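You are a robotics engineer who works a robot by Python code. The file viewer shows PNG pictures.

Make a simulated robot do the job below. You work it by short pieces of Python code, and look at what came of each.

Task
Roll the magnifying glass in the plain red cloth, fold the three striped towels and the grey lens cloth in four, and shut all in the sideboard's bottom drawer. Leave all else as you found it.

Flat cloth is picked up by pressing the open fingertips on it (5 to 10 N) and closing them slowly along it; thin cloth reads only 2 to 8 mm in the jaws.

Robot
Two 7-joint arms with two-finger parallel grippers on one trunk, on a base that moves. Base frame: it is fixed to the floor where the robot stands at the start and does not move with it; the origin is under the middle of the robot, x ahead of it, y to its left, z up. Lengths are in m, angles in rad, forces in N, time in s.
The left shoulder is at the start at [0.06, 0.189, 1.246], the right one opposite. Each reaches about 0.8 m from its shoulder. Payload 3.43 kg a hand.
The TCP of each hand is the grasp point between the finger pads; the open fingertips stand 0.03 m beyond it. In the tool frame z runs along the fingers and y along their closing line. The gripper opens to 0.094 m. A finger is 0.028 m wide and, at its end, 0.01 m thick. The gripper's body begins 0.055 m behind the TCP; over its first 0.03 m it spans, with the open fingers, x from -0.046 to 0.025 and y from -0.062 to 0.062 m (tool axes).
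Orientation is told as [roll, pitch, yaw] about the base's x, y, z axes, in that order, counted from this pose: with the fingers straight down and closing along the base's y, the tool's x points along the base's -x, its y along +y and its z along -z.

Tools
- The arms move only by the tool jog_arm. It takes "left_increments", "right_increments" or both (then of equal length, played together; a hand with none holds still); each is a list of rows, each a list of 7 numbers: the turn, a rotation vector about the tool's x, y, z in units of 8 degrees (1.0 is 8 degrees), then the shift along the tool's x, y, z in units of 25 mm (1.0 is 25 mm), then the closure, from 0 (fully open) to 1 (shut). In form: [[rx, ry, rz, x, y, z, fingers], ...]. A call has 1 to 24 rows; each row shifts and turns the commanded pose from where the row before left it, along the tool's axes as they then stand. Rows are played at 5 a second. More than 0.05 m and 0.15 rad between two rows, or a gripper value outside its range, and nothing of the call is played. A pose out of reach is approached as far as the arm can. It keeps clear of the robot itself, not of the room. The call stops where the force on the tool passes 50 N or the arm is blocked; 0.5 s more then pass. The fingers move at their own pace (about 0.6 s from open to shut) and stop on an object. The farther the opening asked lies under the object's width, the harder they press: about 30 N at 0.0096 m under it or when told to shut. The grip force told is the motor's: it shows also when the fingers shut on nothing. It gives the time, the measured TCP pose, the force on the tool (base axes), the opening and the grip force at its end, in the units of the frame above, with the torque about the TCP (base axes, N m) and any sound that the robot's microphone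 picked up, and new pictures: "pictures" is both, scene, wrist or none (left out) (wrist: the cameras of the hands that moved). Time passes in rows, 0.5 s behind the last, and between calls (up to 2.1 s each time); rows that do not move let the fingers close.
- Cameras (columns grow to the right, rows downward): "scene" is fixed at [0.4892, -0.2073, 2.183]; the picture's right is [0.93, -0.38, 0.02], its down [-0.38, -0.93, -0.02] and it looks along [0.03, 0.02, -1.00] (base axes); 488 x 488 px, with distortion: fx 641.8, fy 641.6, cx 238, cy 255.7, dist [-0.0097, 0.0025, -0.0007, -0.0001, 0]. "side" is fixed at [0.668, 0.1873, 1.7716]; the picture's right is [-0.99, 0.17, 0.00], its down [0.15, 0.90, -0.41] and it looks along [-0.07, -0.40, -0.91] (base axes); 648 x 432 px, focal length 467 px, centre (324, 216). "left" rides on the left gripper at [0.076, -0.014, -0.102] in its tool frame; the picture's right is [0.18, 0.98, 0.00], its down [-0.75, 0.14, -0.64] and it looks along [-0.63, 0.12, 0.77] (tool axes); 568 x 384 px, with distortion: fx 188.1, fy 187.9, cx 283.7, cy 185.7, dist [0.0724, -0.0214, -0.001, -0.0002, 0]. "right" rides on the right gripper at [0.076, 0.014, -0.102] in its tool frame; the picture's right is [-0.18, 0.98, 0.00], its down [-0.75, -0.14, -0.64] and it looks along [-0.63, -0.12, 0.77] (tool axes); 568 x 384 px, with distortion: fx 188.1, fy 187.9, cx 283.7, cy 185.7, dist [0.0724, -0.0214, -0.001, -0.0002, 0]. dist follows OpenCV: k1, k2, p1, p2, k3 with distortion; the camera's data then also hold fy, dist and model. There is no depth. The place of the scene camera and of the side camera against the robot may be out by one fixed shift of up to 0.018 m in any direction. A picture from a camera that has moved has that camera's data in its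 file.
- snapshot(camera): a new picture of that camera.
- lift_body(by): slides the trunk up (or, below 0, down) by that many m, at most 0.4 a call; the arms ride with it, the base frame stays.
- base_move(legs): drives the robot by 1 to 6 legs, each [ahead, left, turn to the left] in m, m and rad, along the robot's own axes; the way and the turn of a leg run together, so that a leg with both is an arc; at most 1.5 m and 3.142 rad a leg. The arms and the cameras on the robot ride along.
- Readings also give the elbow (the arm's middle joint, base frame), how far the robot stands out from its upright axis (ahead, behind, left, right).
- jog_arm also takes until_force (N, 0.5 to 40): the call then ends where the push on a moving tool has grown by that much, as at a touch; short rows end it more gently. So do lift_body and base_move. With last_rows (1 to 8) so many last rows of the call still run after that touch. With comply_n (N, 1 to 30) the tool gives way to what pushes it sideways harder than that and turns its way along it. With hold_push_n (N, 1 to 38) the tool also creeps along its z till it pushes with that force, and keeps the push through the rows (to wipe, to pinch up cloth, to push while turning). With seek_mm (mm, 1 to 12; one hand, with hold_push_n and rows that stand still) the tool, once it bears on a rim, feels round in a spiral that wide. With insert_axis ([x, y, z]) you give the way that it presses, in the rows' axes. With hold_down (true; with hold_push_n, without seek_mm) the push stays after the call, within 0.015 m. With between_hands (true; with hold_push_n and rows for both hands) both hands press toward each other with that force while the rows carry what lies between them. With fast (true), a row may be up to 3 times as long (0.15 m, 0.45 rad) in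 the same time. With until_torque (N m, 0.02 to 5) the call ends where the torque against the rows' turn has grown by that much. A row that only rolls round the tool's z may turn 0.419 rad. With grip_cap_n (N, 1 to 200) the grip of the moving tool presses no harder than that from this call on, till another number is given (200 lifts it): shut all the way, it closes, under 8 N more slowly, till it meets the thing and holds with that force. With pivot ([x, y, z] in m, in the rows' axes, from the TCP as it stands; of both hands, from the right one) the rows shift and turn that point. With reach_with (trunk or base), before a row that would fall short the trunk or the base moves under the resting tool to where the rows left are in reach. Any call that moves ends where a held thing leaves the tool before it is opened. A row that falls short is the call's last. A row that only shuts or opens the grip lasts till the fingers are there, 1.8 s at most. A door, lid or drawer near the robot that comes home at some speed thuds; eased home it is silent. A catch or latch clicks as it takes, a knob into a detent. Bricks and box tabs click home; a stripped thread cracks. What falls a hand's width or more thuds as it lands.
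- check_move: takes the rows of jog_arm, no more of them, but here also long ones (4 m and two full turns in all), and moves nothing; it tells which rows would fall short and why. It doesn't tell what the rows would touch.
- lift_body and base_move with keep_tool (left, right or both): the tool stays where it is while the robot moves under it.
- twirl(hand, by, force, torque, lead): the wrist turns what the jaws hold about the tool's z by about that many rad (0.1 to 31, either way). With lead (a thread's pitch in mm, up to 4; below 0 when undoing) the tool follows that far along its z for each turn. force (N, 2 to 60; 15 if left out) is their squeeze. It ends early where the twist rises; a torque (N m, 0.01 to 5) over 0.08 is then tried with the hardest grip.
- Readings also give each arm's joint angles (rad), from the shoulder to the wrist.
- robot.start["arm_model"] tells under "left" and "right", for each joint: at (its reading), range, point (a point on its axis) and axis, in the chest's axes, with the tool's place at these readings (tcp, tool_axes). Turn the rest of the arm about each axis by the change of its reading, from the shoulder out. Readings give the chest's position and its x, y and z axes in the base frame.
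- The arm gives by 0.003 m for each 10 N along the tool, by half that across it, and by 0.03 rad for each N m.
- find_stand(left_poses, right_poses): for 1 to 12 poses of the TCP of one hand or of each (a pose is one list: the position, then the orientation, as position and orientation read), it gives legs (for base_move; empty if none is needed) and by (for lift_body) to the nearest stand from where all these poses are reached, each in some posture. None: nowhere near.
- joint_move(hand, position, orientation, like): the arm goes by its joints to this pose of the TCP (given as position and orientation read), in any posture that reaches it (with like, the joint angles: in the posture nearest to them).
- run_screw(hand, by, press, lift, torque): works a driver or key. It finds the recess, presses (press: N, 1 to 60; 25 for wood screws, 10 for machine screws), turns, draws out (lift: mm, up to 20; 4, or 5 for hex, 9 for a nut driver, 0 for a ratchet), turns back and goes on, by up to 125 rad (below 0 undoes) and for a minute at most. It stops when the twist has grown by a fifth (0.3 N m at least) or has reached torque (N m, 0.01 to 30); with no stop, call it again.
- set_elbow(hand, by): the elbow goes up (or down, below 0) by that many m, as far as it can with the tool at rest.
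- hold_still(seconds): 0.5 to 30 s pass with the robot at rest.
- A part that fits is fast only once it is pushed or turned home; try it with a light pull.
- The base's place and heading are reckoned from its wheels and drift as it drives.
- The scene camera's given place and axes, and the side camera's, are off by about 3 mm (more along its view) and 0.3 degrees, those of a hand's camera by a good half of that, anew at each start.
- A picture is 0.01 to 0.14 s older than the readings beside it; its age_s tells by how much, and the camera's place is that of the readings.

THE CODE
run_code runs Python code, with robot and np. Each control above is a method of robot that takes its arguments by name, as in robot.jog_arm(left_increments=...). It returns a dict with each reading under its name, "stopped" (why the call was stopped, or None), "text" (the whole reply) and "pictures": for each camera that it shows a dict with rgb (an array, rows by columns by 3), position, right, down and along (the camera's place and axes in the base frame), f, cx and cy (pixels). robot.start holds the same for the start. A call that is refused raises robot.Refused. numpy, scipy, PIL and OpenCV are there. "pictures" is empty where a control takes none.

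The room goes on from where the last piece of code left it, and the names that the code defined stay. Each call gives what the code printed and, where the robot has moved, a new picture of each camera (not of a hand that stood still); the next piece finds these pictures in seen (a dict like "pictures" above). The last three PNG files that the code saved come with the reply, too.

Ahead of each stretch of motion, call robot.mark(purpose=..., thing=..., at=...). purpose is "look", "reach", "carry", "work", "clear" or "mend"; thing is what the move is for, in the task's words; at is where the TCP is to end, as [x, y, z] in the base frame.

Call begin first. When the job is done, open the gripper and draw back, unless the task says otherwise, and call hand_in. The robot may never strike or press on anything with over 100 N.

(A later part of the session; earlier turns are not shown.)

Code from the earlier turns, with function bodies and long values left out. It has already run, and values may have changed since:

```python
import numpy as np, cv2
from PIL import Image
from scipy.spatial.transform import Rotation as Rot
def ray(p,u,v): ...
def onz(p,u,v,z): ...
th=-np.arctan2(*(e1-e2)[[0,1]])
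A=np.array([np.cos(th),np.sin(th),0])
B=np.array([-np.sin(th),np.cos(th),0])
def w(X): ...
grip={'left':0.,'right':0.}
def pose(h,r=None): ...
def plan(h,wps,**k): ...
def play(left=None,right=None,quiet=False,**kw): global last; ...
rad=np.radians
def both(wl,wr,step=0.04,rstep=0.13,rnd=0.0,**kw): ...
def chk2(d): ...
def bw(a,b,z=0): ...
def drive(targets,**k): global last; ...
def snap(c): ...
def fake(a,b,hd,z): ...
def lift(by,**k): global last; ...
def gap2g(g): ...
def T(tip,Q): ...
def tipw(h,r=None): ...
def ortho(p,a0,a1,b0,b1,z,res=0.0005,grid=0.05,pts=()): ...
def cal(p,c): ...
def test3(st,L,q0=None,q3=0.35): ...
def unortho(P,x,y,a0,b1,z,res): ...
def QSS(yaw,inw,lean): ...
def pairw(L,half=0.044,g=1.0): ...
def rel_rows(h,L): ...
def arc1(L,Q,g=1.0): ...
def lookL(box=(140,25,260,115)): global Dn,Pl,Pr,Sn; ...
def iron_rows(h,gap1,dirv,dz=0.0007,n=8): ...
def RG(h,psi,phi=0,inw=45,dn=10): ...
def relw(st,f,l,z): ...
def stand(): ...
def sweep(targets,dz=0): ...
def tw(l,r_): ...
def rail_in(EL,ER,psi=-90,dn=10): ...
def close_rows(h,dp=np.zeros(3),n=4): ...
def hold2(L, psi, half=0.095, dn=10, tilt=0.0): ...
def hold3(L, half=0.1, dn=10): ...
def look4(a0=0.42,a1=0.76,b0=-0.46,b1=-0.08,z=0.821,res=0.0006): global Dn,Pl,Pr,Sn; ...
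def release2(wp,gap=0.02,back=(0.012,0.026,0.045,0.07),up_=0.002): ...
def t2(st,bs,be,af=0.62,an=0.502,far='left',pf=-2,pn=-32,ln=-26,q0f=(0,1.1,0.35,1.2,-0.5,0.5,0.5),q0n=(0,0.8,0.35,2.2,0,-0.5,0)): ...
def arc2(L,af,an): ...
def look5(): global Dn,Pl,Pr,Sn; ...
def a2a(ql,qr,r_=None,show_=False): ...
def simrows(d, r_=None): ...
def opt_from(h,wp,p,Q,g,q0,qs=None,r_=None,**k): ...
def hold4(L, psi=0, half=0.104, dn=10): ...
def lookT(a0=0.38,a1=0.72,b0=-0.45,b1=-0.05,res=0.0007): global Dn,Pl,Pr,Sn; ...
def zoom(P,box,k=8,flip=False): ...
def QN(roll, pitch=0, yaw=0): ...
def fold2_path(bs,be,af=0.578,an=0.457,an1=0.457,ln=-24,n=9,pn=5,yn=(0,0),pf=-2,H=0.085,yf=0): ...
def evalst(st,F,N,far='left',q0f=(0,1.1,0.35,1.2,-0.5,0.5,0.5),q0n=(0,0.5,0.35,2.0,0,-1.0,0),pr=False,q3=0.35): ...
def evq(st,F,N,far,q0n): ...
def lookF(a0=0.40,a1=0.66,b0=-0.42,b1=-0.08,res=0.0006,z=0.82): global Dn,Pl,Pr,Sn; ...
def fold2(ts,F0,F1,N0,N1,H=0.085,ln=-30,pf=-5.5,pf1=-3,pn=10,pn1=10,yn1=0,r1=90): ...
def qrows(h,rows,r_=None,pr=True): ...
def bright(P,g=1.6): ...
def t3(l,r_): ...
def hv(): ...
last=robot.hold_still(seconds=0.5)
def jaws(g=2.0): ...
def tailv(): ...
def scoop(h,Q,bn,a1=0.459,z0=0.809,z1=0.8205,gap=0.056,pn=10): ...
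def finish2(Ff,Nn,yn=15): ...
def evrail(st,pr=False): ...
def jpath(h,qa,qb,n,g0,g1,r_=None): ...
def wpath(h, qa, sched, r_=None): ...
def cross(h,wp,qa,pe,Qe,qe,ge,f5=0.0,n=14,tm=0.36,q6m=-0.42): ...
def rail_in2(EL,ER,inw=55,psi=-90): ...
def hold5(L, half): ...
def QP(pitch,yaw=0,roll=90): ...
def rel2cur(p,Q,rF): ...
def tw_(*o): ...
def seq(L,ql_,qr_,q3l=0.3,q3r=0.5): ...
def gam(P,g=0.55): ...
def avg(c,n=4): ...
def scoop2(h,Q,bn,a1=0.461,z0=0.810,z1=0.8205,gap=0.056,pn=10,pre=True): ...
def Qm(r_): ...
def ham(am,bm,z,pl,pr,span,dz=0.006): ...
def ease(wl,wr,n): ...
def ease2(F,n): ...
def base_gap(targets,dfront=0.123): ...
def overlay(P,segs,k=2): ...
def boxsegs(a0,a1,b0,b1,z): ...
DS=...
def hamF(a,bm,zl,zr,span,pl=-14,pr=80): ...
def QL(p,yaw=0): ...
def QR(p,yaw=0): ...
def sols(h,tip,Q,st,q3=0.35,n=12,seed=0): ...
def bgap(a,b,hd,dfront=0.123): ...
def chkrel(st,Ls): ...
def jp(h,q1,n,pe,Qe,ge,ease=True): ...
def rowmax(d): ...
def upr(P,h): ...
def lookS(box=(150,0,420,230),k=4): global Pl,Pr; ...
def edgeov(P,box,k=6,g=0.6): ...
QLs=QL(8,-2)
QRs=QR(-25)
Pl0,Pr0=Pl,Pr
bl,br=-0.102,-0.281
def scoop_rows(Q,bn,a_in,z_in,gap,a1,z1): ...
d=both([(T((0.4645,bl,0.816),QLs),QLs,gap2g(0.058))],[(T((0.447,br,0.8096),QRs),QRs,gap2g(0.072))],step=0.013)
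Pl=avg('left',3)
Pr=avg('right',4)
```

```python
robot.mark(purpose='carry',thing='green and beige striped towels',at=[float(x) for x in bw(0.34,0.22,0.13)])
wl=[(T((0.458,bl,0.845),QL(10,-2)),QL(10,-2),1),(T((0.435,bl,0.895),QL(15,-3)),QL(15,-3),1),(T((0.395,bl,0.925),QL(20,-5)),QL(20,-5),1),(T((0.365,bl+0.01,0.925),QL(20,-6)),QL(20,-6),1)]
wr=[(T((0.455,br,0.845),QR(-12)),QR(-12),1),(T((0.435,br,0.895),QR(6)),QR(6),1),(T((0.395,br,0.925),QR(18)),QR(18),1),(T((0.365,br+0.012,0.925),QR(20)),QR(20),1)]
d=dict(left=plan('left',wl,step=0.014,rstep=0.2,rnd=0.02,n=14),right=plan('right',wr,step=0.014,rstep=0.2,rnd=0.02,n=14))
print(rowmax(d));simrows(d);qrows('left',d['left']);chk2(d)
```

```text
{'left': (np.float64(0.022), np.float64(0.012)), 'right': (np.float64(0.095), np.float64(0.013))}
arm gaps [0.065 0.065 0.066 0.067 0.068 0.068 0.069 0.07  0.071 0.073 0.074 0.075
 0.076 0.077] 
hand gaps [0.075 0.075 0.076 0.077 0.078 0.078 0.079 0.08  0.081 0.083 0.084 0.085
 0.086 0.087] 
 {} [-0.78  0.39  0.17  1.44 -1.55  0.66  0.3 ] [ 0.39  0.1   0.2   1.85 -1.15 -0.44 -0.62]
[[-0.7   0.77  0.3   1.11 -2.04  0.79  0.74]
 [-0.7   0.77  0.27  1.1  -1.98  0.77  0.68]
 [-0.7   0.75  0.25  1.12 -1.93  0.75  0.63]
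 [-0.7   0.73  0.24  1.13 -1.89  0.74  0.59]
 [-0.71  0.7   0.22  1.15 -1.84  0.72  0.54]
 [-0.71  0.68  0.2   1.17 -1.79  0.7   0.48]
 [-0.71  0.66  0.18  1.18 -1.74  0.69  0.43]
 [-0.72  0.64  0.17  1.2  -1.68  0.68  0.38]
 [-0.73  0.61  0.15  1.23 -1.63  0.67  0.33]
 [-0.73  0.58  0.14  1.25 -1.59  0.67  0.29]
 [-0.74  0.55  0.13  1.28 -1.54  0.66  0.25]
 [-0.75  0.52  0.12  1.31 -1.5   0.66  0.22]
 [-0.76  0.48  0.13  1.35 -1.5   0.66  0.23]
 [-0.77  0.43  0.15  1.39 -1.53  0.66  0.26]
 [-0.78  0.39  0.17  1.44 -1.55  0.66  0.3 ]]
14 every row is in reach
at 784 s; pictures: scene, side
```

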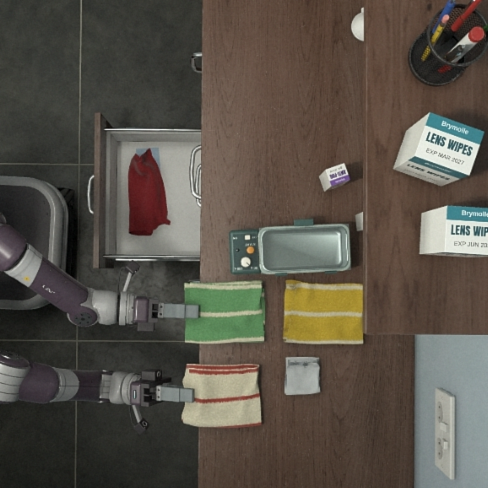

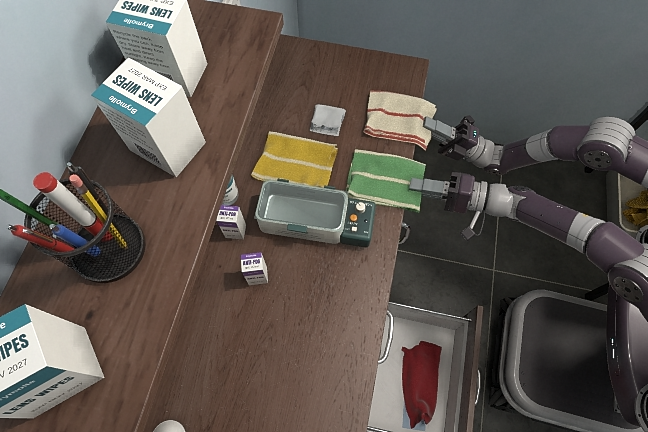

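```python
ql=np.array([-0.78,0.39,0.17,1.44,-1.55,0.66,0.3]);qr=np.array([0.39,0.1,0.2,1.85,-1.15,-0.44,-0.62])
s0=stand();BL,BR=0.287,0.148;sD=(-0.2207,0.2175,-1.0,0.55)
L=[]
for t in np.linspace(0,1,6)[1:]:
    L.append((s0,(0.36,-0.092+(0.11+0.092)*t,0.925-0.2*t),QL(20+12*t,-6+4*t),(0.36,-0.269+(0.269-0.032)*t,0.925-0.2*t),QR(20+12*t,-2*t)))
for a,z,p in((0.37,0.45,32),(0.375,0.36,38),(0.40,0.29,42),(0.44,0.27,42),(0.472,0.262,40),(0.46,0.235,43),(0.42,0.19,52),(0.37,0.14,62),(0.335,0.116,67)):
    L.append((sD,(a,BL,z),QL(p),(a,BR,z),QR(p)))
seq(L,ql,qr,0.3,0.3);
```

```text
[-0.71  0.29  0.3   1.54 -1.69  0.61  0.47] [ 0.25  0.06  0.3   1.9  -0.77 -0.38 -0.95] 0.0 gap 0.074 0.074 {} {}
[-0.64  0.28  0.3   1.69 -1.88  0.57  0.67] [ 0.1   0.1   0.3   1.98 -0.31 -0.39 -1.34] 0.0 gap 0.068 0.068 {} {}
[-0.55  0.29  0.3   1.82 -2.1   0.55  0.89] [-0.06  0.17  0.3   2.02  0.07 -0.44 -1.63] 0.0 gap 0.056 0.056 {} {}
[-0.46  0.32  0.3   1.91 -2.34  0.55  1.11] [-0.21  0.27  0.3   2.01  0.34 -0.51 -1.79] 0.0 gap 0.044 0.044 {} {}
[-0.36  0.38  0.3   1.98 -2.56  0.58  1.29] [-0.34  0.39  0.3   1.96  0.56 -0.56 -1.89] 0.0 gap 0.032 0.032 {} {}
[-0.33  0.4   0.3   1.94 -2.57  0.56  1.26] [-0.36  0.42  0.3   1.91  0.57 -0.55 -1.89] 0.0 gap 0.029 0.029 {} {}
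[-0.31  0.63  0.3   1.85 -2.65  0.58  1.36] [-0.34  0.64  0.3   1.83  0.49 -0.56 -1.79] 0.0 gap 0.029 0.029 {} {}
[-0.28  0.85  0.3   1.65 -2.68  0.51  1.36] [-0.31  0.86  0.3   1.62  0.47 -0.49 -1.79] 0.0 gap 0.029 0.029 {} {}
[-0.26  0.97  0.3   1.43 -2.62  0.42  1.28] [-0.29  0.98  0.3   1.39  0.53 -0.4  -1.89] 0.0 gap 0.029 0.029 {} {}
[-0.24  1.06  0.3   1.26 -2.59  0.38  1.22] [-0.27  1.07  0.3   1.22  0.58 -0.36 -1.95] 0.0 gap 0.029 0.029 {'lsb': 0.022} {'rsb': 0.022}
[-0.24  1.1   0.3   1.25 -2.57  0.36  1.21] [-0.27  1.11  0.3   1.21  0.6  -0.34 -1.96] 0.0 gap 0.029 0.029 {'lsb': 0.029} {'rsb': 0.029}
[-0.25  1.13  0.3   1.28 -2.48  0.27  1.13] [-0.28  1.14  0.3   1.24  0.71 -0.25 -2.06] 0.0 gap 0.029 0.029 {'ldwl': 0.029} {'rdwr': 0.027}
[-0.26  1.19  0.3   1.3  -2.29  0.17  0.97] [-0.29  1.2   0.3   1.26  0.95 -0.15 -2.27] 0.0 gap 0.029 0.029 {'ldwl': 0.006} {'rdwr': 0.004}
[-0.27  1.21  0.3   1.34 -2.28  0.15  0.98] [-0.3   1.22  0.3   1.31  0.99 -0.13 -2.29] 0.0 gap 0.029 0.029 {'ldwl': 0.005} {'rdwr': 0.003}
at 784 s; pictures: none, as the robot has not moved
```

```python
play(**d)
def lookH(k=1.75):
    global Pl,Pr
    print(tipw('left'),tipw('right'));Pl=avg('left',2);Pr=avg('right',3)
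    Image.fromarray(np.hstack([np.rot90(gam(Pl,0.7)['rgb'],1),np.rot90(gam(Pr,0.7)['rgb'],-1)])).resize((int(768*k),int(568*k)),Image.BICUBIC).save('a.png')
lookH();print(last['left_joint angles'],last['right_joint angles'])
```

```text
t 787.6 stopped None base [-0.1785, 0.1451, -0.444] chest z 0.8234
  left W [ 0.3361 -0.0896  0.9345] o [ 1.224 -0.033 -2.061] F [0.7, 1.5, 2.1] gap 0.006 gf 29.8
  right W [ 0.3366 -0.2681  0.9354] o [-1.227  0.001  1.169] F [0.7, -1.6, 0.3] gap 0.0043 gf 29.7
[ 0.3642 -0.0925  0.9243] [ 0.3649 -0.2683  0.9253]
[-0.784, 0.375, 0.192, 1.433, -1.548, 0.67, 0.298] [0.382, 0.077, 0.225, 1.84, -1.131, -0.44, -0.634]
at 790 s; pictures: scene, right, left, side, a.png
```

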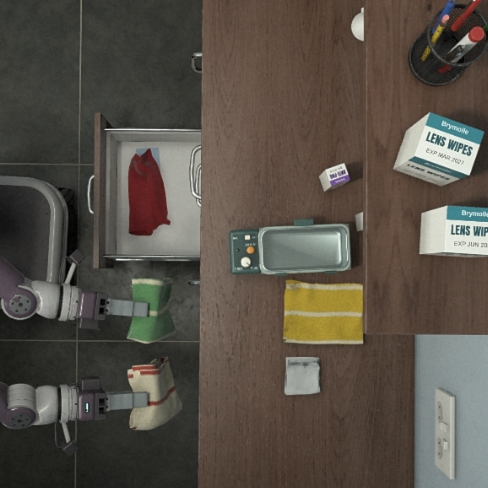

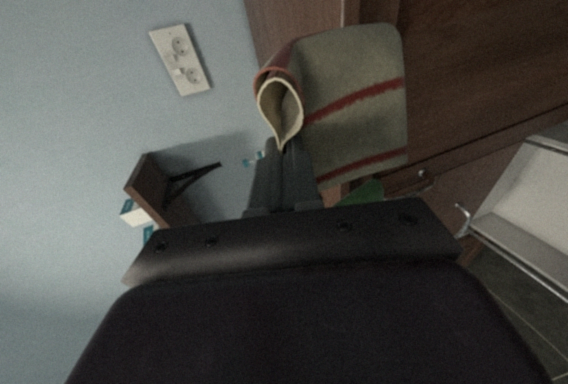

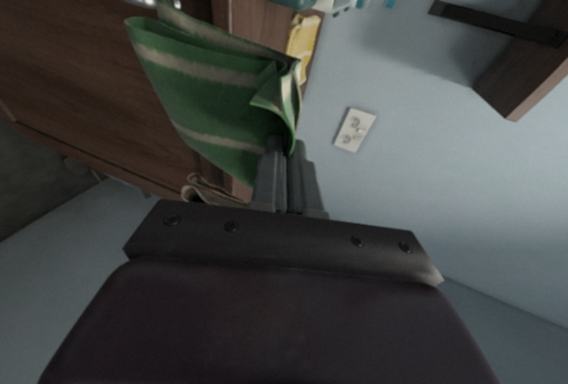

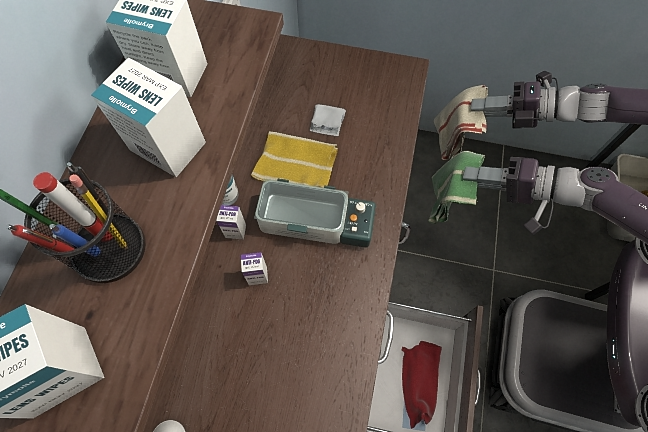

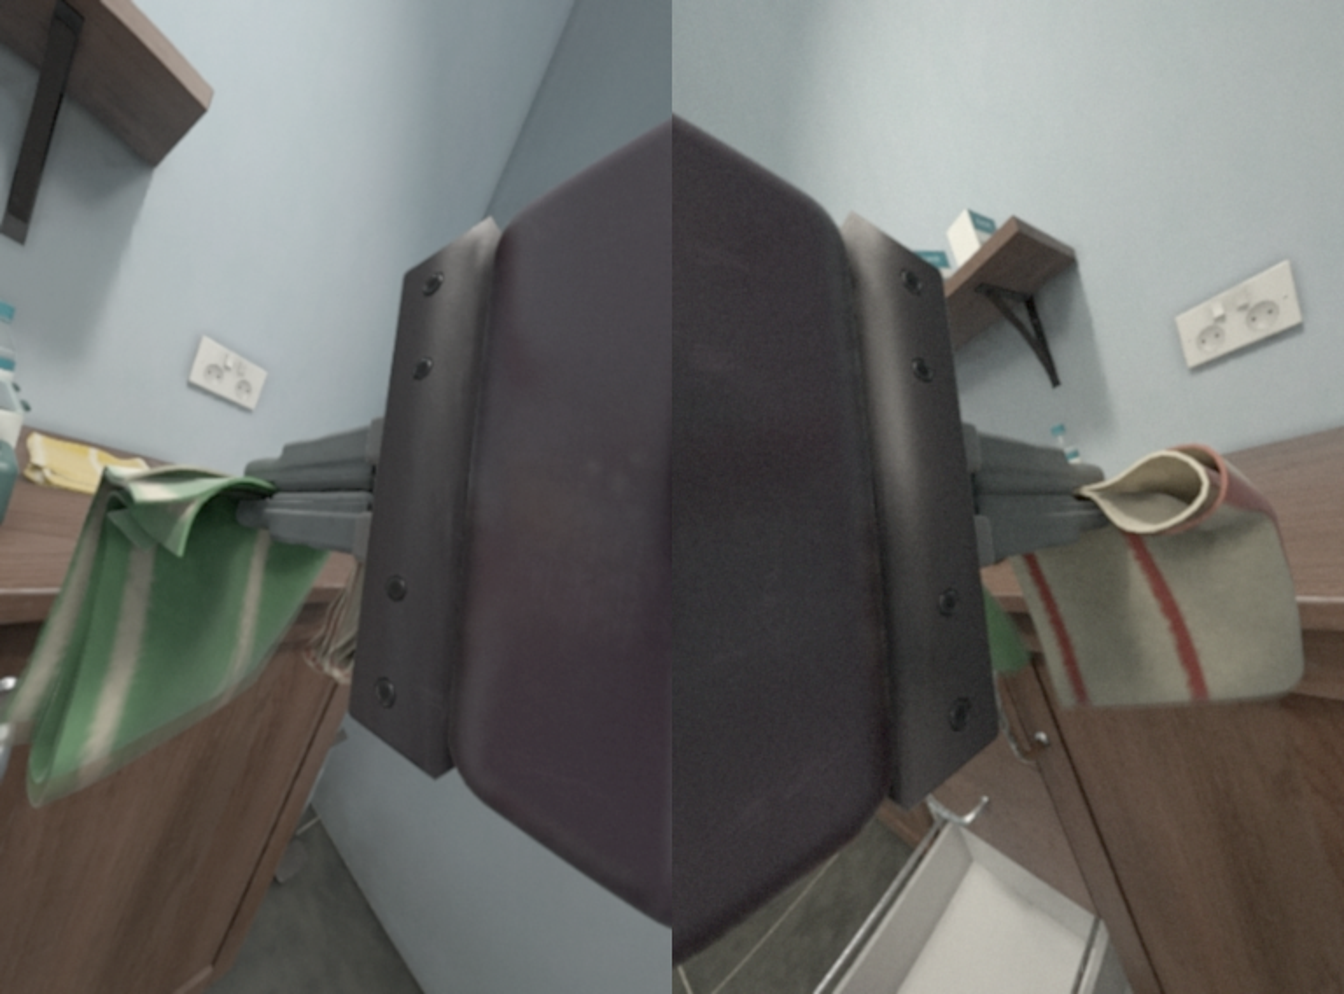

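```python
s0=stand();sD=(-0.219,0.2175,-1.0,0.55);rD=fake(*sD)
pl,Ql=rel2cur(T((0.35,BL,0.46),QL(32)),QL(32),rD);pr_,Qr=rel2cur(T((0.35,BR,0.46),QR(32)),QR(32),rD)
print(w(pl+0.03*Ql[:,2]),w(pr_+0.03*Qr[:,2]))
def easep(h,pe,Qe,n,g=1.0,bulge=np.zeros(3)):
    p0,Q0=pose(h);rv=Rot.from_matrix(Q0.T@Qe).as_rotvec();out=[]
    for t in np.linspace(0,1,n+1)[1:]:
        u=0.25*t+0.75*(1-np.cos(np.pi*t))/2
        out.append((p0+(pe-p0)*u+bulge*4*u*(1-u),Q0@Rot.from_rotvec(rv*u).as_matrix(),grip[h]+(g-grip[h])*u if g<1 else 1.0))
    return out
d=dict(left=rel_rows('left',easep('left',pl,Ql,16,bulge=-A*0.008)),right=rel_rows('right',easep('right',pr_,Qr,16,bulge=-A*0.008)))
print(rowmax(d));simrows(d)
if chk2(d):
    play(**d);print(last['left_joint angles'],last['right_joint angles'])
    tg=[(sD[0],sD[1],th+rad(sD[2]))];sweep(tg);base_gap(tg)
```

```text
[0.3534 0.1187 0.7327] [ 0.3497 -0.0202  0.7325]
{'left': (np.float64(0.02), np.float64(0.025)), 'right': (np.float64(0.019), np.float64(0.028))}
arm gaps [0.074 0.074 0.074 0.072 0.07  0.067 0.064 0.058 0.053 0.048 0.043 0.039
 0.036 0.033 0.03  0.029] 
hand gaps [0.084 0.084 0.084 0.082 0.08  0.077 0.073 0.068 0.063 0.058 0.053 0.049
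 0.046 0.043 0.04  0.039] 
 {} [-0.35  0.07  0.76  1.72 -2.44  0.5   1.13] [-0.38  0.19  0.58  1.82  0.65 -0.52 -1.95]
16 every row is in reach
t 795.5 stopped None base [-0.1785, 0.1451, -0.444] chest z 0.8229
  left W [0.3282 0.1187 0.7487] o [ 1.012 -0.002 -1.998] F [0.4, 1.4, 1.6] gap 0.0058 gf 29.9
  right W [ 0.323  -0.0203  0.7479] o [-1.012  0.002  1.152] F [0.4, -1.4, 0.1] gap 0.0043 gf 29.8
[-0.353, 0.11, 0.679, 1.787, -2.478, 0.513, 1.173] [-0.38, 0.183, 0.574, 1.84, 0.635, -0.527, -1.943]
{'rtab': 0.097}
([0.037, 0.037, 0.039, 0.041, 0.042], np.float64(0.037), 'table', np.float64(0.067))
at 796 s; pictures: scene, right, left, side
```

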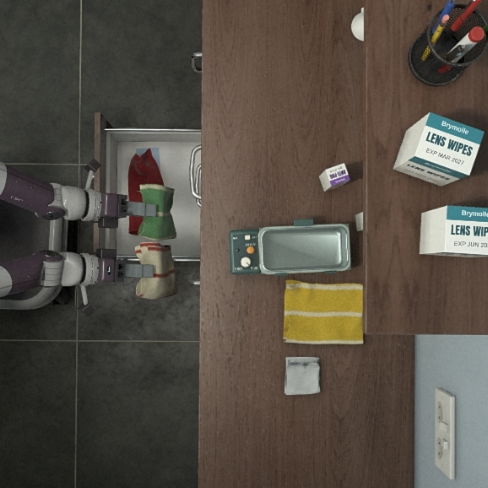

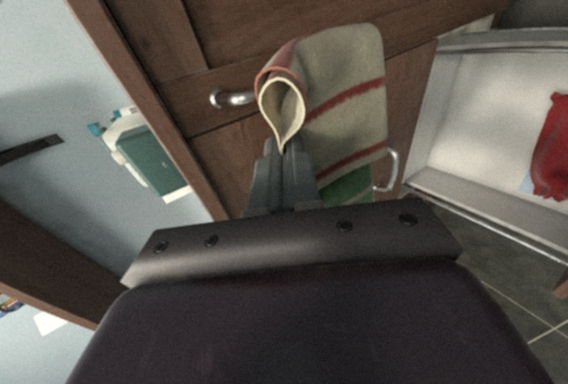

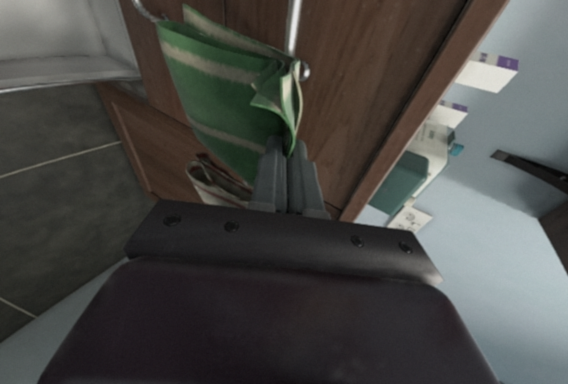

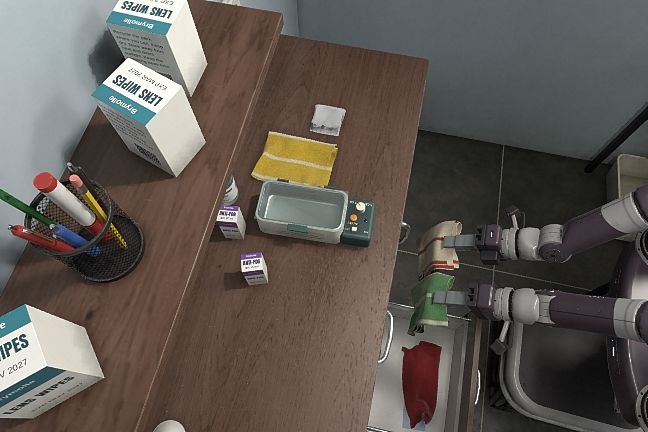

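```python
drive(tg);lift(0.55-last['chest position'][2]);print(stand())
Pl=avg('left',2);Pr=avg('right',3);print(DS)
Image.fromarray(np.hstack([overlay(Pl,DS,2)[:,:800],overlay(Pr,DS,2)[:,336:]])).save('a.png')
```

```text
[[-0.0031  0.1529  0.0288]]
t 797.8 stopped None base [-0.1156, 0.2889, -0.413] chest z 0.8228
  left W [0.3282 0.2919 0.7488] o [ 1.01  -0.002 -1.969] F [0.5, 1.9, 1.3] gap 0.0058 gf 29.9
  right W [0.3271 0.1524 0.748 ] o [-1.012  0.002  1.182] F [0.7, -1.0, 0.2] gap 0.0043 gf 30.1
base W [-0.2185  0.2216] -0.015250921000951545
t 802.0 stopped None base [-0.1157, 0.2888, -0.415] chest z 0.5505
  left W [0.3282 0.2913 0.4761] o [ 1.01  -0.002 -1.969] F [-0.1, 1.4, 1.6] gap 0.0058 gf 30.2
  right W [0.3266 0.1523 0.4755] o [-1.012  0.002  1.182] F [0.4, -1.2, 0.3] gap 0.0043 gf 30.4
(np.float64(-0.21853288621337344), np.float64(0.22143917368716126), np.float64(-0.9884049660681212), 0.5505)
[((0.165, 0.035, 0.101), (0.511, 0.035, 0.101)), ((0.511, 0.035, 0.101), (0.511, 0.402, 0.101)), ((0.511, 0.402, 0.101), (0.165, 0.402, 0.101)), ((0.165, 0.402, 0.101), (0.165, 0.035, 0.101)), ((0.125, -0.008, 0.31), (0.145, -0.008, 0.31)), ((0.145, -0.008, 0.31), (0.145, 0.446, 0.31)), ((0.145, 0.446, 0.31), (0.125, 0.446, 0.31)), ((0.125, 0.446, 0.31), (0.125, -0.008, 0.31)), ((0.145, 0.026, 0.25), (0.47, 0.026, 0.25)), ((0.145, 0.411, 0.25), (0.47, 0.411, 0.25)), ((0.429, 0.17, 0.438), (0.429, 0.267, 0.438))]
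at 803 s; pictures: scene, right, left, side, a.png
```

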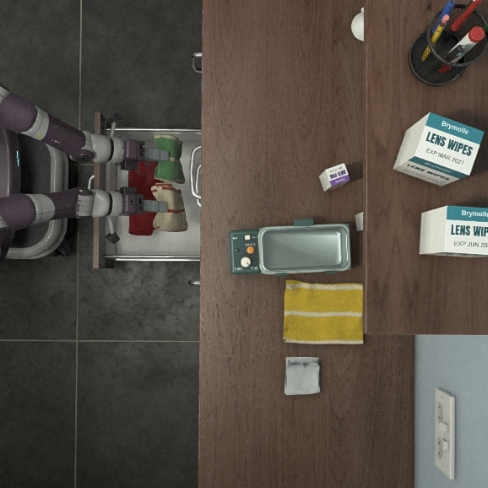

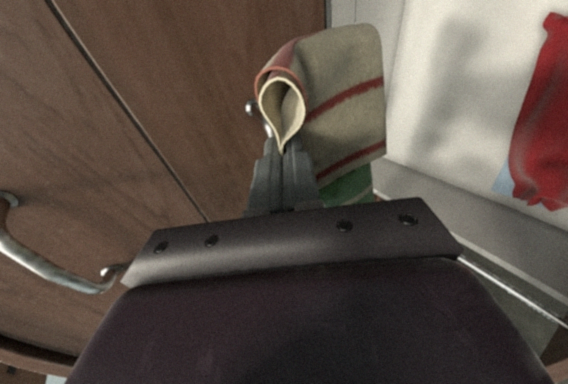

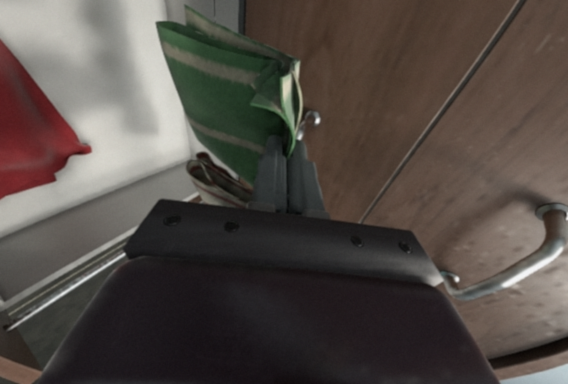

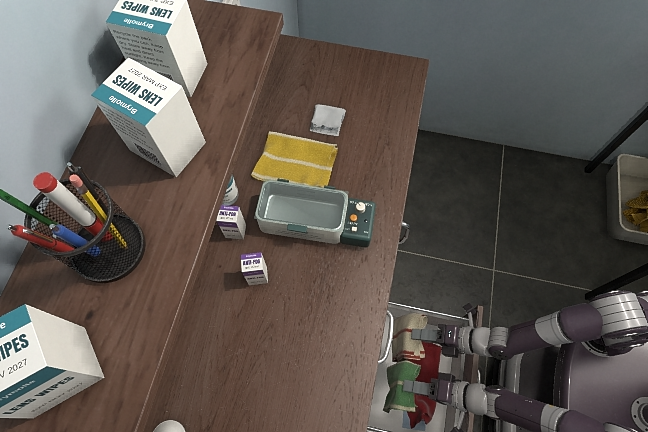

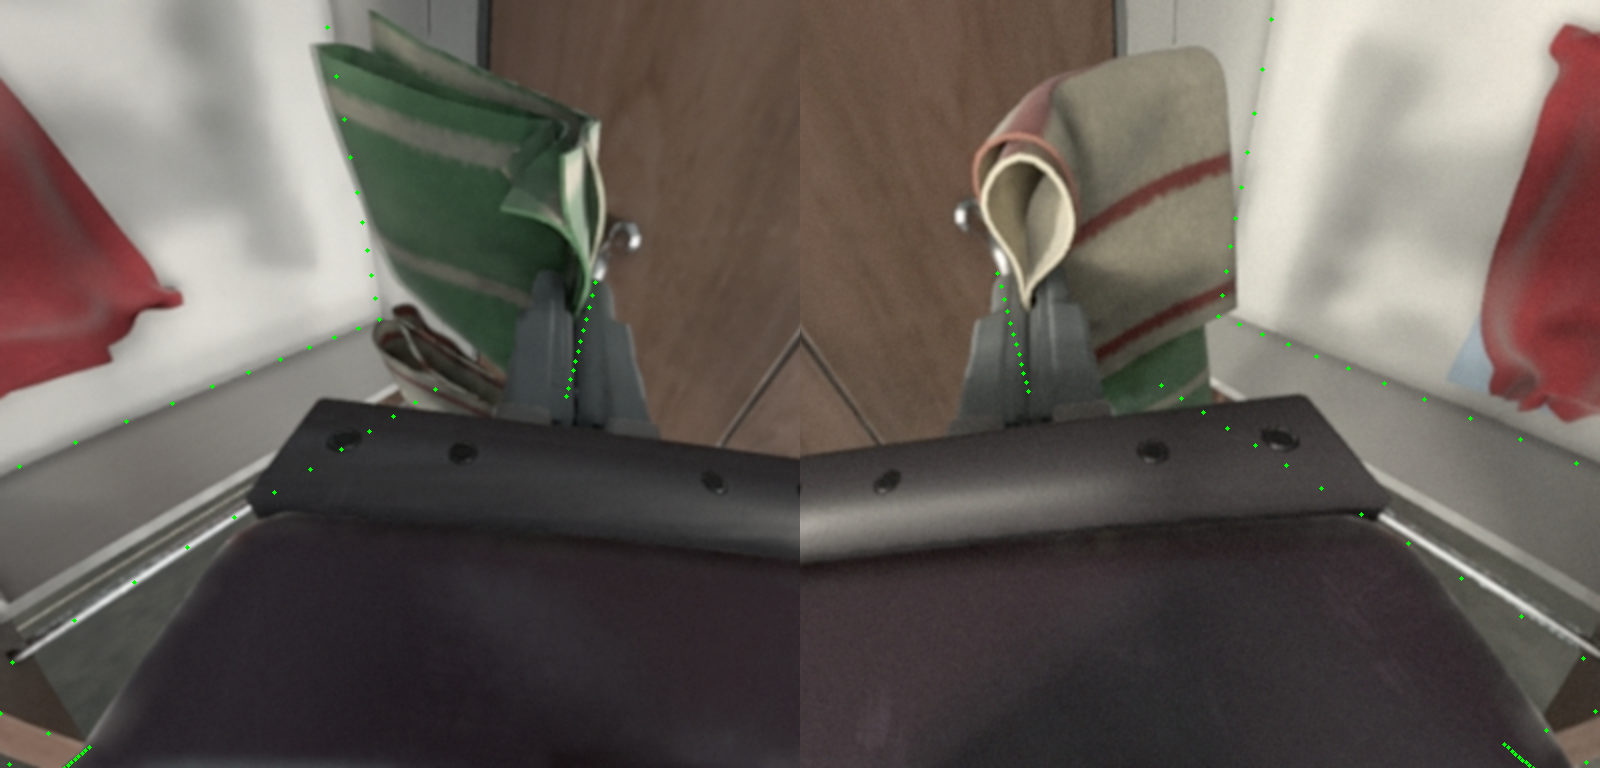

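```python
print(tipw('left'),tipw('right'))
tw_((Pl,188,163),(Pr,386,153))
tl,tr=tipw('left'),tipw('right')
def onb(p,u,v,b):
    o,r=ray(p,u,v);return o+r*(b-B@o)/(B@r)
for uv in((157,22),(186,6)):print([ (w(onb(Pl,*uv,b))).round(3) for b in(0.345,0.355)],[w(onz(Pl,*uv,z)).round(3) for z in(0.33,0.35)])
for uv in((380,30),(383,80)):print([w(onz(Pr,*uv,z)).round(3) for z in(0.33,0.35)])
Sn=cal(snap('scene'),'scene');Dn=cal(snap('side'),'side')
Image.fromarray(np.hstack([ortho(gam(P,0.8),0.15,0.52,0.0,0.45,z,0.0006) for P,z in((Sn,0.34),(Dn,0.34),(Sn,0.105))])).save('a.png')
```

```text
[0.3536 0.2912 0.4601] [0.352  0.1525 0.4596]
[0.352 0.213 0.329] [0.004, 0.004]
[array([0.363, 0.345, 0.314]), array([0.304, 0.355, 0.407])] [array([0.352, 0.347, 0.33 ]), array([0.34 , 0.349, 0.35 ])]
[array([ 0.686,  0.345, -0.063]), array([0.48 , 0.355, 0.201])] [array([0.38, 0.36, 0.33]), array([0.365, 0.361, 0.35 ])]
[array([0.375, 0.098, 0.33 ]), array([0.36 , 0.096, 0.35 ])]
[array([0.365, 0.136, 0.33 ]), array([0.351, 0.13 , 0.35 ])]
at 803 s; pictures: a.png
```

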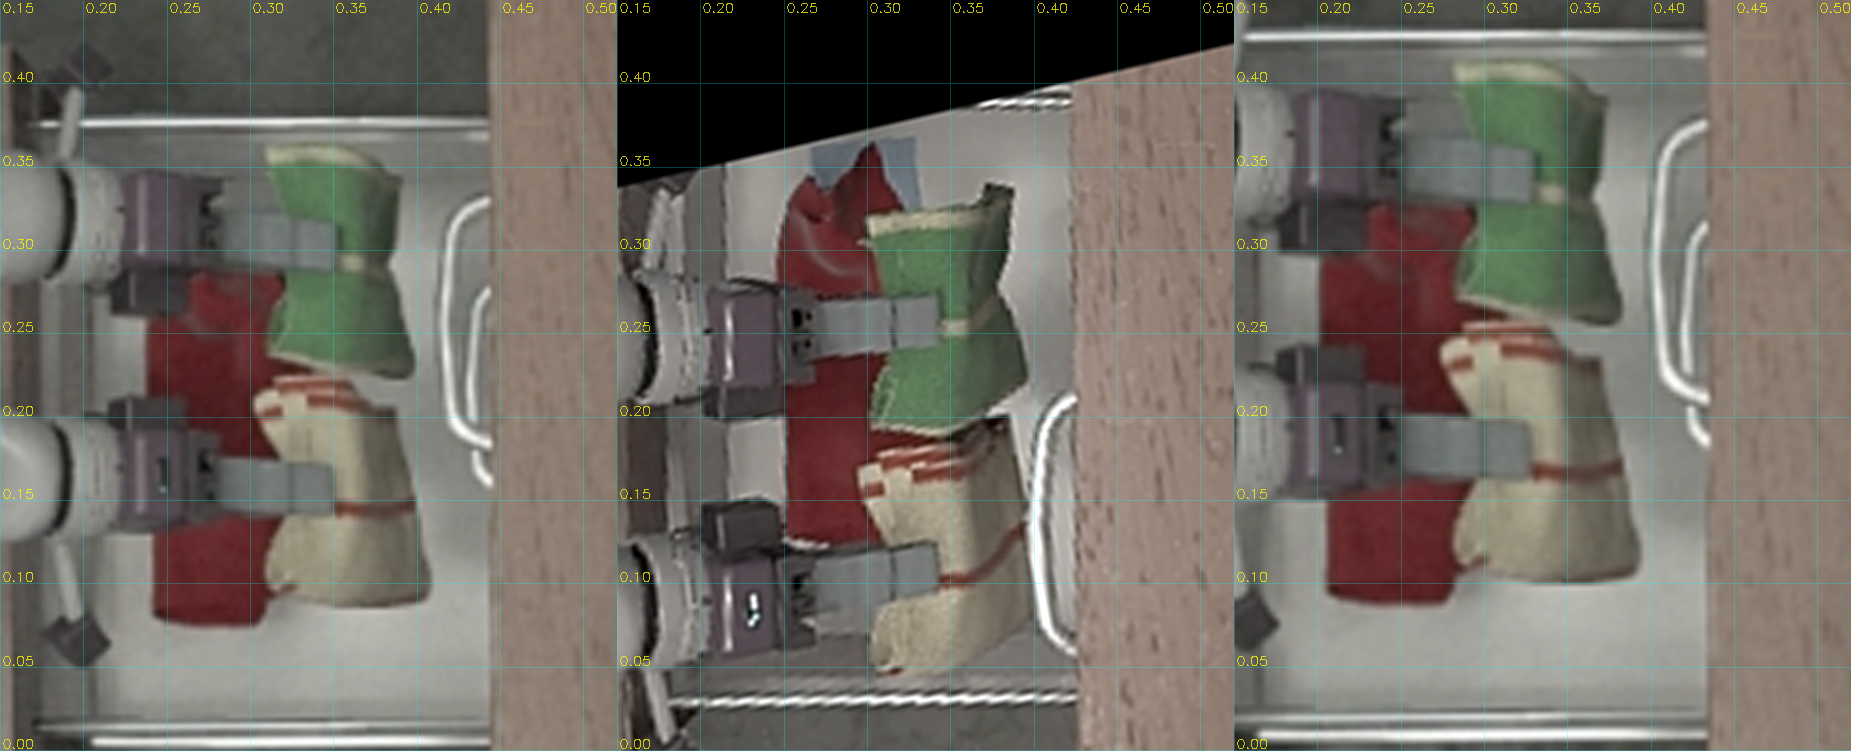

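```python
BL,BR=0.290,0.150
P1=[(0.36,0.37,35),(0.40,0.30,37),(0.445,0.268,37),(0.464,0.252,37)]
d=both([(T((a,BL,z),QL(p)),QL(p),1) for a,z,p in P1],[(T((a,BR,z),QR(p)),QR(p),1) for a,z,p in P1],step=0.022,rnd=0.03)
print(rowmax(d));simrows(d)
if chk2(d): play(**d,)
print(last['left_joint angles'],last['right_joint angles'])
lookH()
```

```text
{'left': (np.float64(0.012), np.float64(0.021)), 'right': (np.float64(0.012), np.float64(0.021))}
arm gaps [0.031 0.03  0.03  0.03  0.03  0.03  0.03  0.03  0.03  0.03  0.03  0.03 ] 
hand gaps [0.041 0.04  0.04  0.04  0.04  0.04  0.04  0.04  0.04  0.04  0.04  0.04 ] 
 {'lsb': 0.036, 'rsb': 0.036} [-0.26  0.94  0.61  1.09 -2.63  0.46  1.27] [-0.28  0.98  0.52  1.14  0.49 -0.46 -1.85]
12 every row is in reach
t 805.8 stopped None base [-0.1157, 0.2888, -0.415] chest z 0.5505
  left W [0.4405 0.2907 0.2703] o [ 0.93   0.    -1.969] F [-0.1, 1.2, 1.8] gap 0.0058 gf 29.8
  right W [0.4404 0.1494 0.2699] o [-0.925  0.     1.176] F [0.3, -1.2, 0.3] gap 0.0043 gf 29.9
[-0.255, 0.908, 0.663, 1.066, -2.641, 0.459, 1.276] [-0.278, 0.974, 0.524, 1.154, 0.476, -0.466, -1.843]
[0.4645 0.2907 0.2524] [0.4643 0.1495 0.2518]
at 809 s; pictures: scene, right, left, side, a.png
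```

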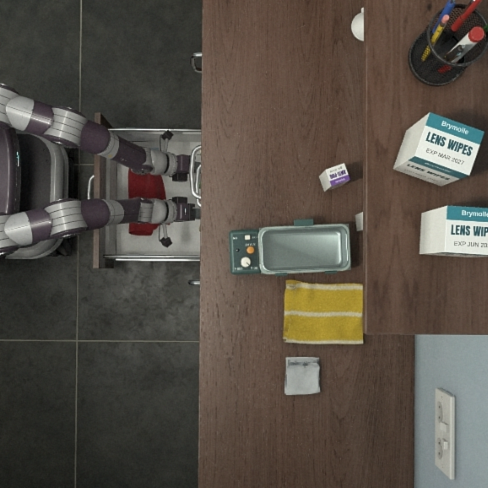

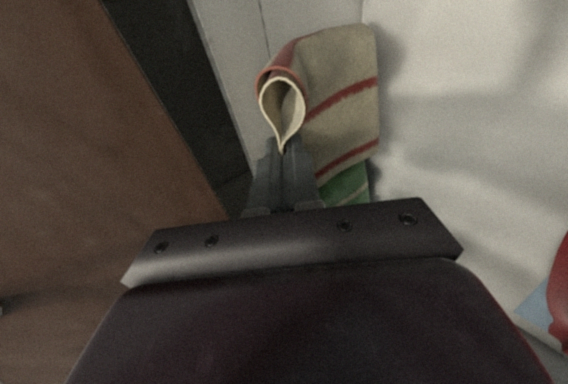

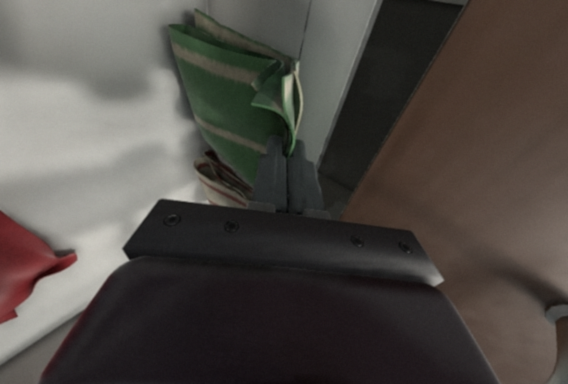

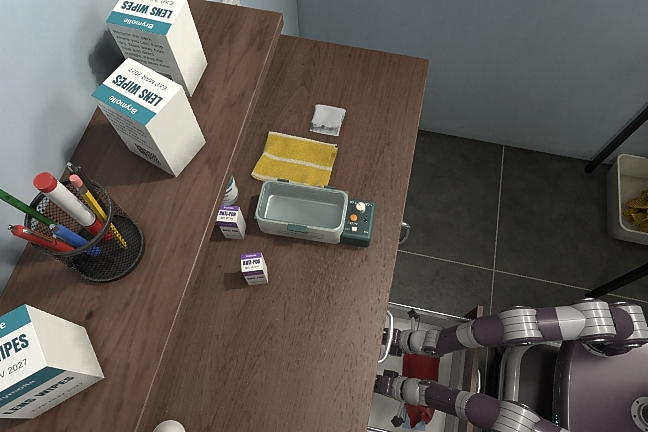

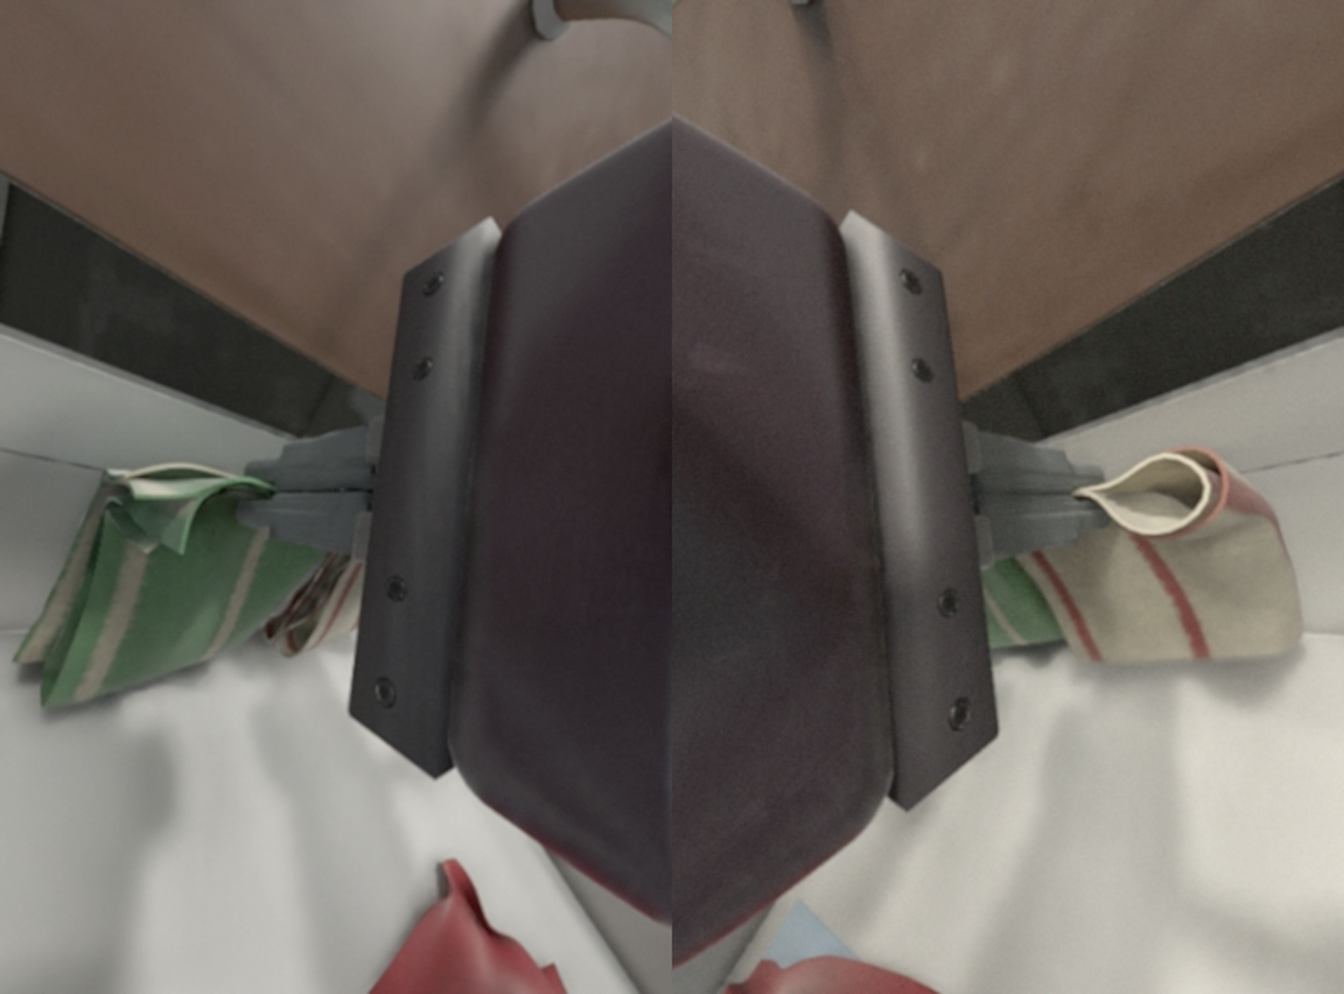

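```python
P2=[(0.462,0.236,38),(0.44,0.222,41),(0.40,0.198,48),(0.367,0.165,56),(0.347,0.135,62),(0.340,0.120,64)]
def layrows(P2,BL,BR,step=0.014,yl=0,yr=0):
    return both([(T((a,BL,z),QL(p,yl)),QL(p,yl),1) for a,z,p in P2],[(T((a,BR,z),QR(p,yr)),QR(p,yr),1) for a,z,p in P2],step=step,rnd=0.02)
d=layrows(P2,BL,BR)
print(rowmax(d));simrows(d);qrows('left',d['left']);qrows('right',d['right']);chk2(d)
```

```text
{'left': (np.float64(0.044), np.float64(0.014)), 'right': (np.float64(0.044), np.float64(0.014))}
arm gaps [0.03 0.03 0.03 0.03 0.03 0.03 0.03 0.03 0.03 0.03 0.03 0.03 0.03] 
hand gaps [0.04 0.04 0.04 0.04 0.04 0.04 0.04 0.04 0.04 0.04 0.04 0.04 0.04] 
 {'lsb': 0.038, 'ldfront': 0.037, 'ldwl': 0.002, 'rsb': 0.038, 'rdfront': 0.037, 'rdwr': 0.005} [-0.28  1.09  0.55  1.21 -2.39  0.19  1.09] [-0.3   1.14  0.44  1.27  0.71 -0.19 -2.01]
[[-0.26  0.91  0.66  1.07 -2.64  0.46  1.28]
 [-0.26  0.94  0.65  1.05 -2.63  0.45  1.27]
 [-0.26  0.94  0.66  1.06 -2.63  0.44  1.27]
 [-0.27  0.93  0.68  1.08 -2.62  0.44  1.28]
 [-0.27  0.92  0.69  1.11 -2.61  0.42  1.28]
 [-0.27  0.91  0.69  1.13 -2.6   0.4   1.28]
 [-0.28  0.9   0.7   1.15 -2.59  0.38  1.27]
 [-0.28  0.91  0.7   1.17 -2.58  0.36  1.26]
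 [-0.28  0.92  0.69  1.18 -2.55  0.33  1.24]
 [-0.28  0.94  0.67  1.19 -2.53  0.3   1.22]
 [-0.28  0.96  0.65  1.2  -2.5   0.27  1.2 ]
 [-0.28  1.    0.62  1.2  -2.46  0.24  1.16]
 [-0.28  1.04  0.58  1.21 -2.42  0.21  1.12]
 [-0.28  1.09  0.55  1.21 -2.39  0.19  1.09]]
[[-0.28  0.97  0.52  1.15  0.48 -0.47 -1.84]
 [-0.28  1.01  0.52  1.13  0.48 -0.46 -1.84]
 [-0.28  1.01  0.53  1.15  0.48 -0.45 -1.84]
 [-0.29  1.    0.54  1.17  0.49 -0.45 -1.83]
 [-0.29  0.98  0.55  1.19  0.49 -0.43 -1.83]
 [-0.29  0.97  0.56  1.22  0.5  -0.42 -1.83]
 [-0.3   0.97  0.57  1.24  0.51 -0.4  -1.83]
 [-0.3   0.97  0.56  1.25  0.53 -0.37 -1.84]
 [-0.3   0.98  0.56  1.26  0.55 -0.34 -1.86]
 [-0.3   1.    0.55  1.27  0.57 -0.31 -1.88]
 [-0.3   1.02  0.53  1.27  0.6  -0.27 -1.91]
 [-0.3   1.06  0.5   1.27  0.64 -0.24 -1.94]
 [-0.3   1.1   0.47  1.27  0.68 -0.21 -1.98]
 [-0.3   1.14  0.44  1.27  0.71 -0.19 -2.01]]
13 every row is in reach
at 809 s; pictures: scene, side
```

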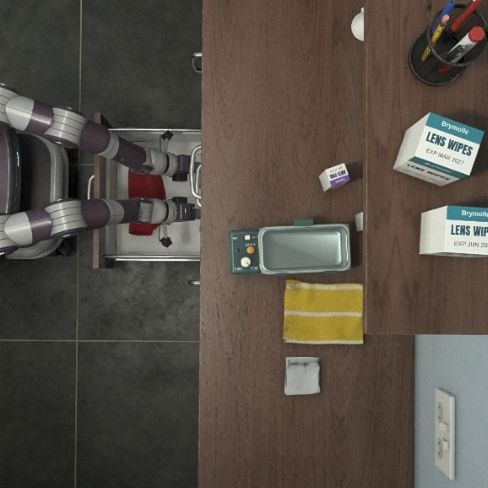

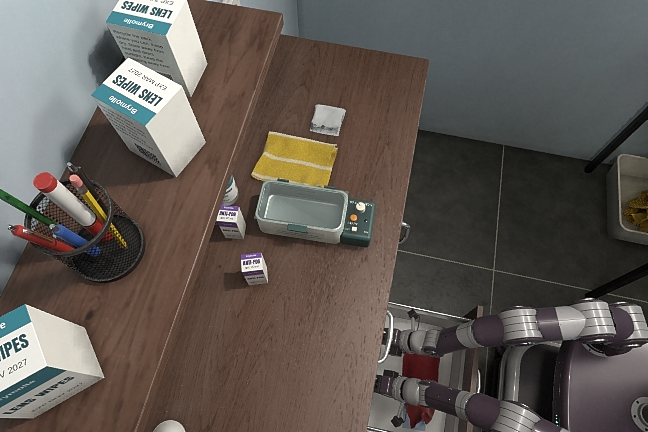

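```python
play(**d,until_force=8);print(last['left_joint angles'],last['right_joint angles']);lookH()
```

```text
t 816.0 stopped None base [-0.1157, 0.2888, -0.415] chest z 0.5504
  left W [0.3263 0.2896 0.1475] o [ 0.454  0.    -1.969] F [0.2, 1.2, 0.9] gap 0.0058 gf 30.1
  right W [0.3272 0.1511 0.147 ] o [-0.457  0.     1.166] F [-0.2, -0.2, 0.2] gap 0.0043 gf 29.7
[-0.283, 1.061, 0.592, 1.189, -2.381, 0.187, 1.086] [-0.309, 1.138, 0.44, 1.276, 0.719, -0.202, -2.007]
[0.3395 0.2896 0.1205] [0.3404 0.151  0.1201]
at 816 s; pictures: scene, right, left, side, a.png
```

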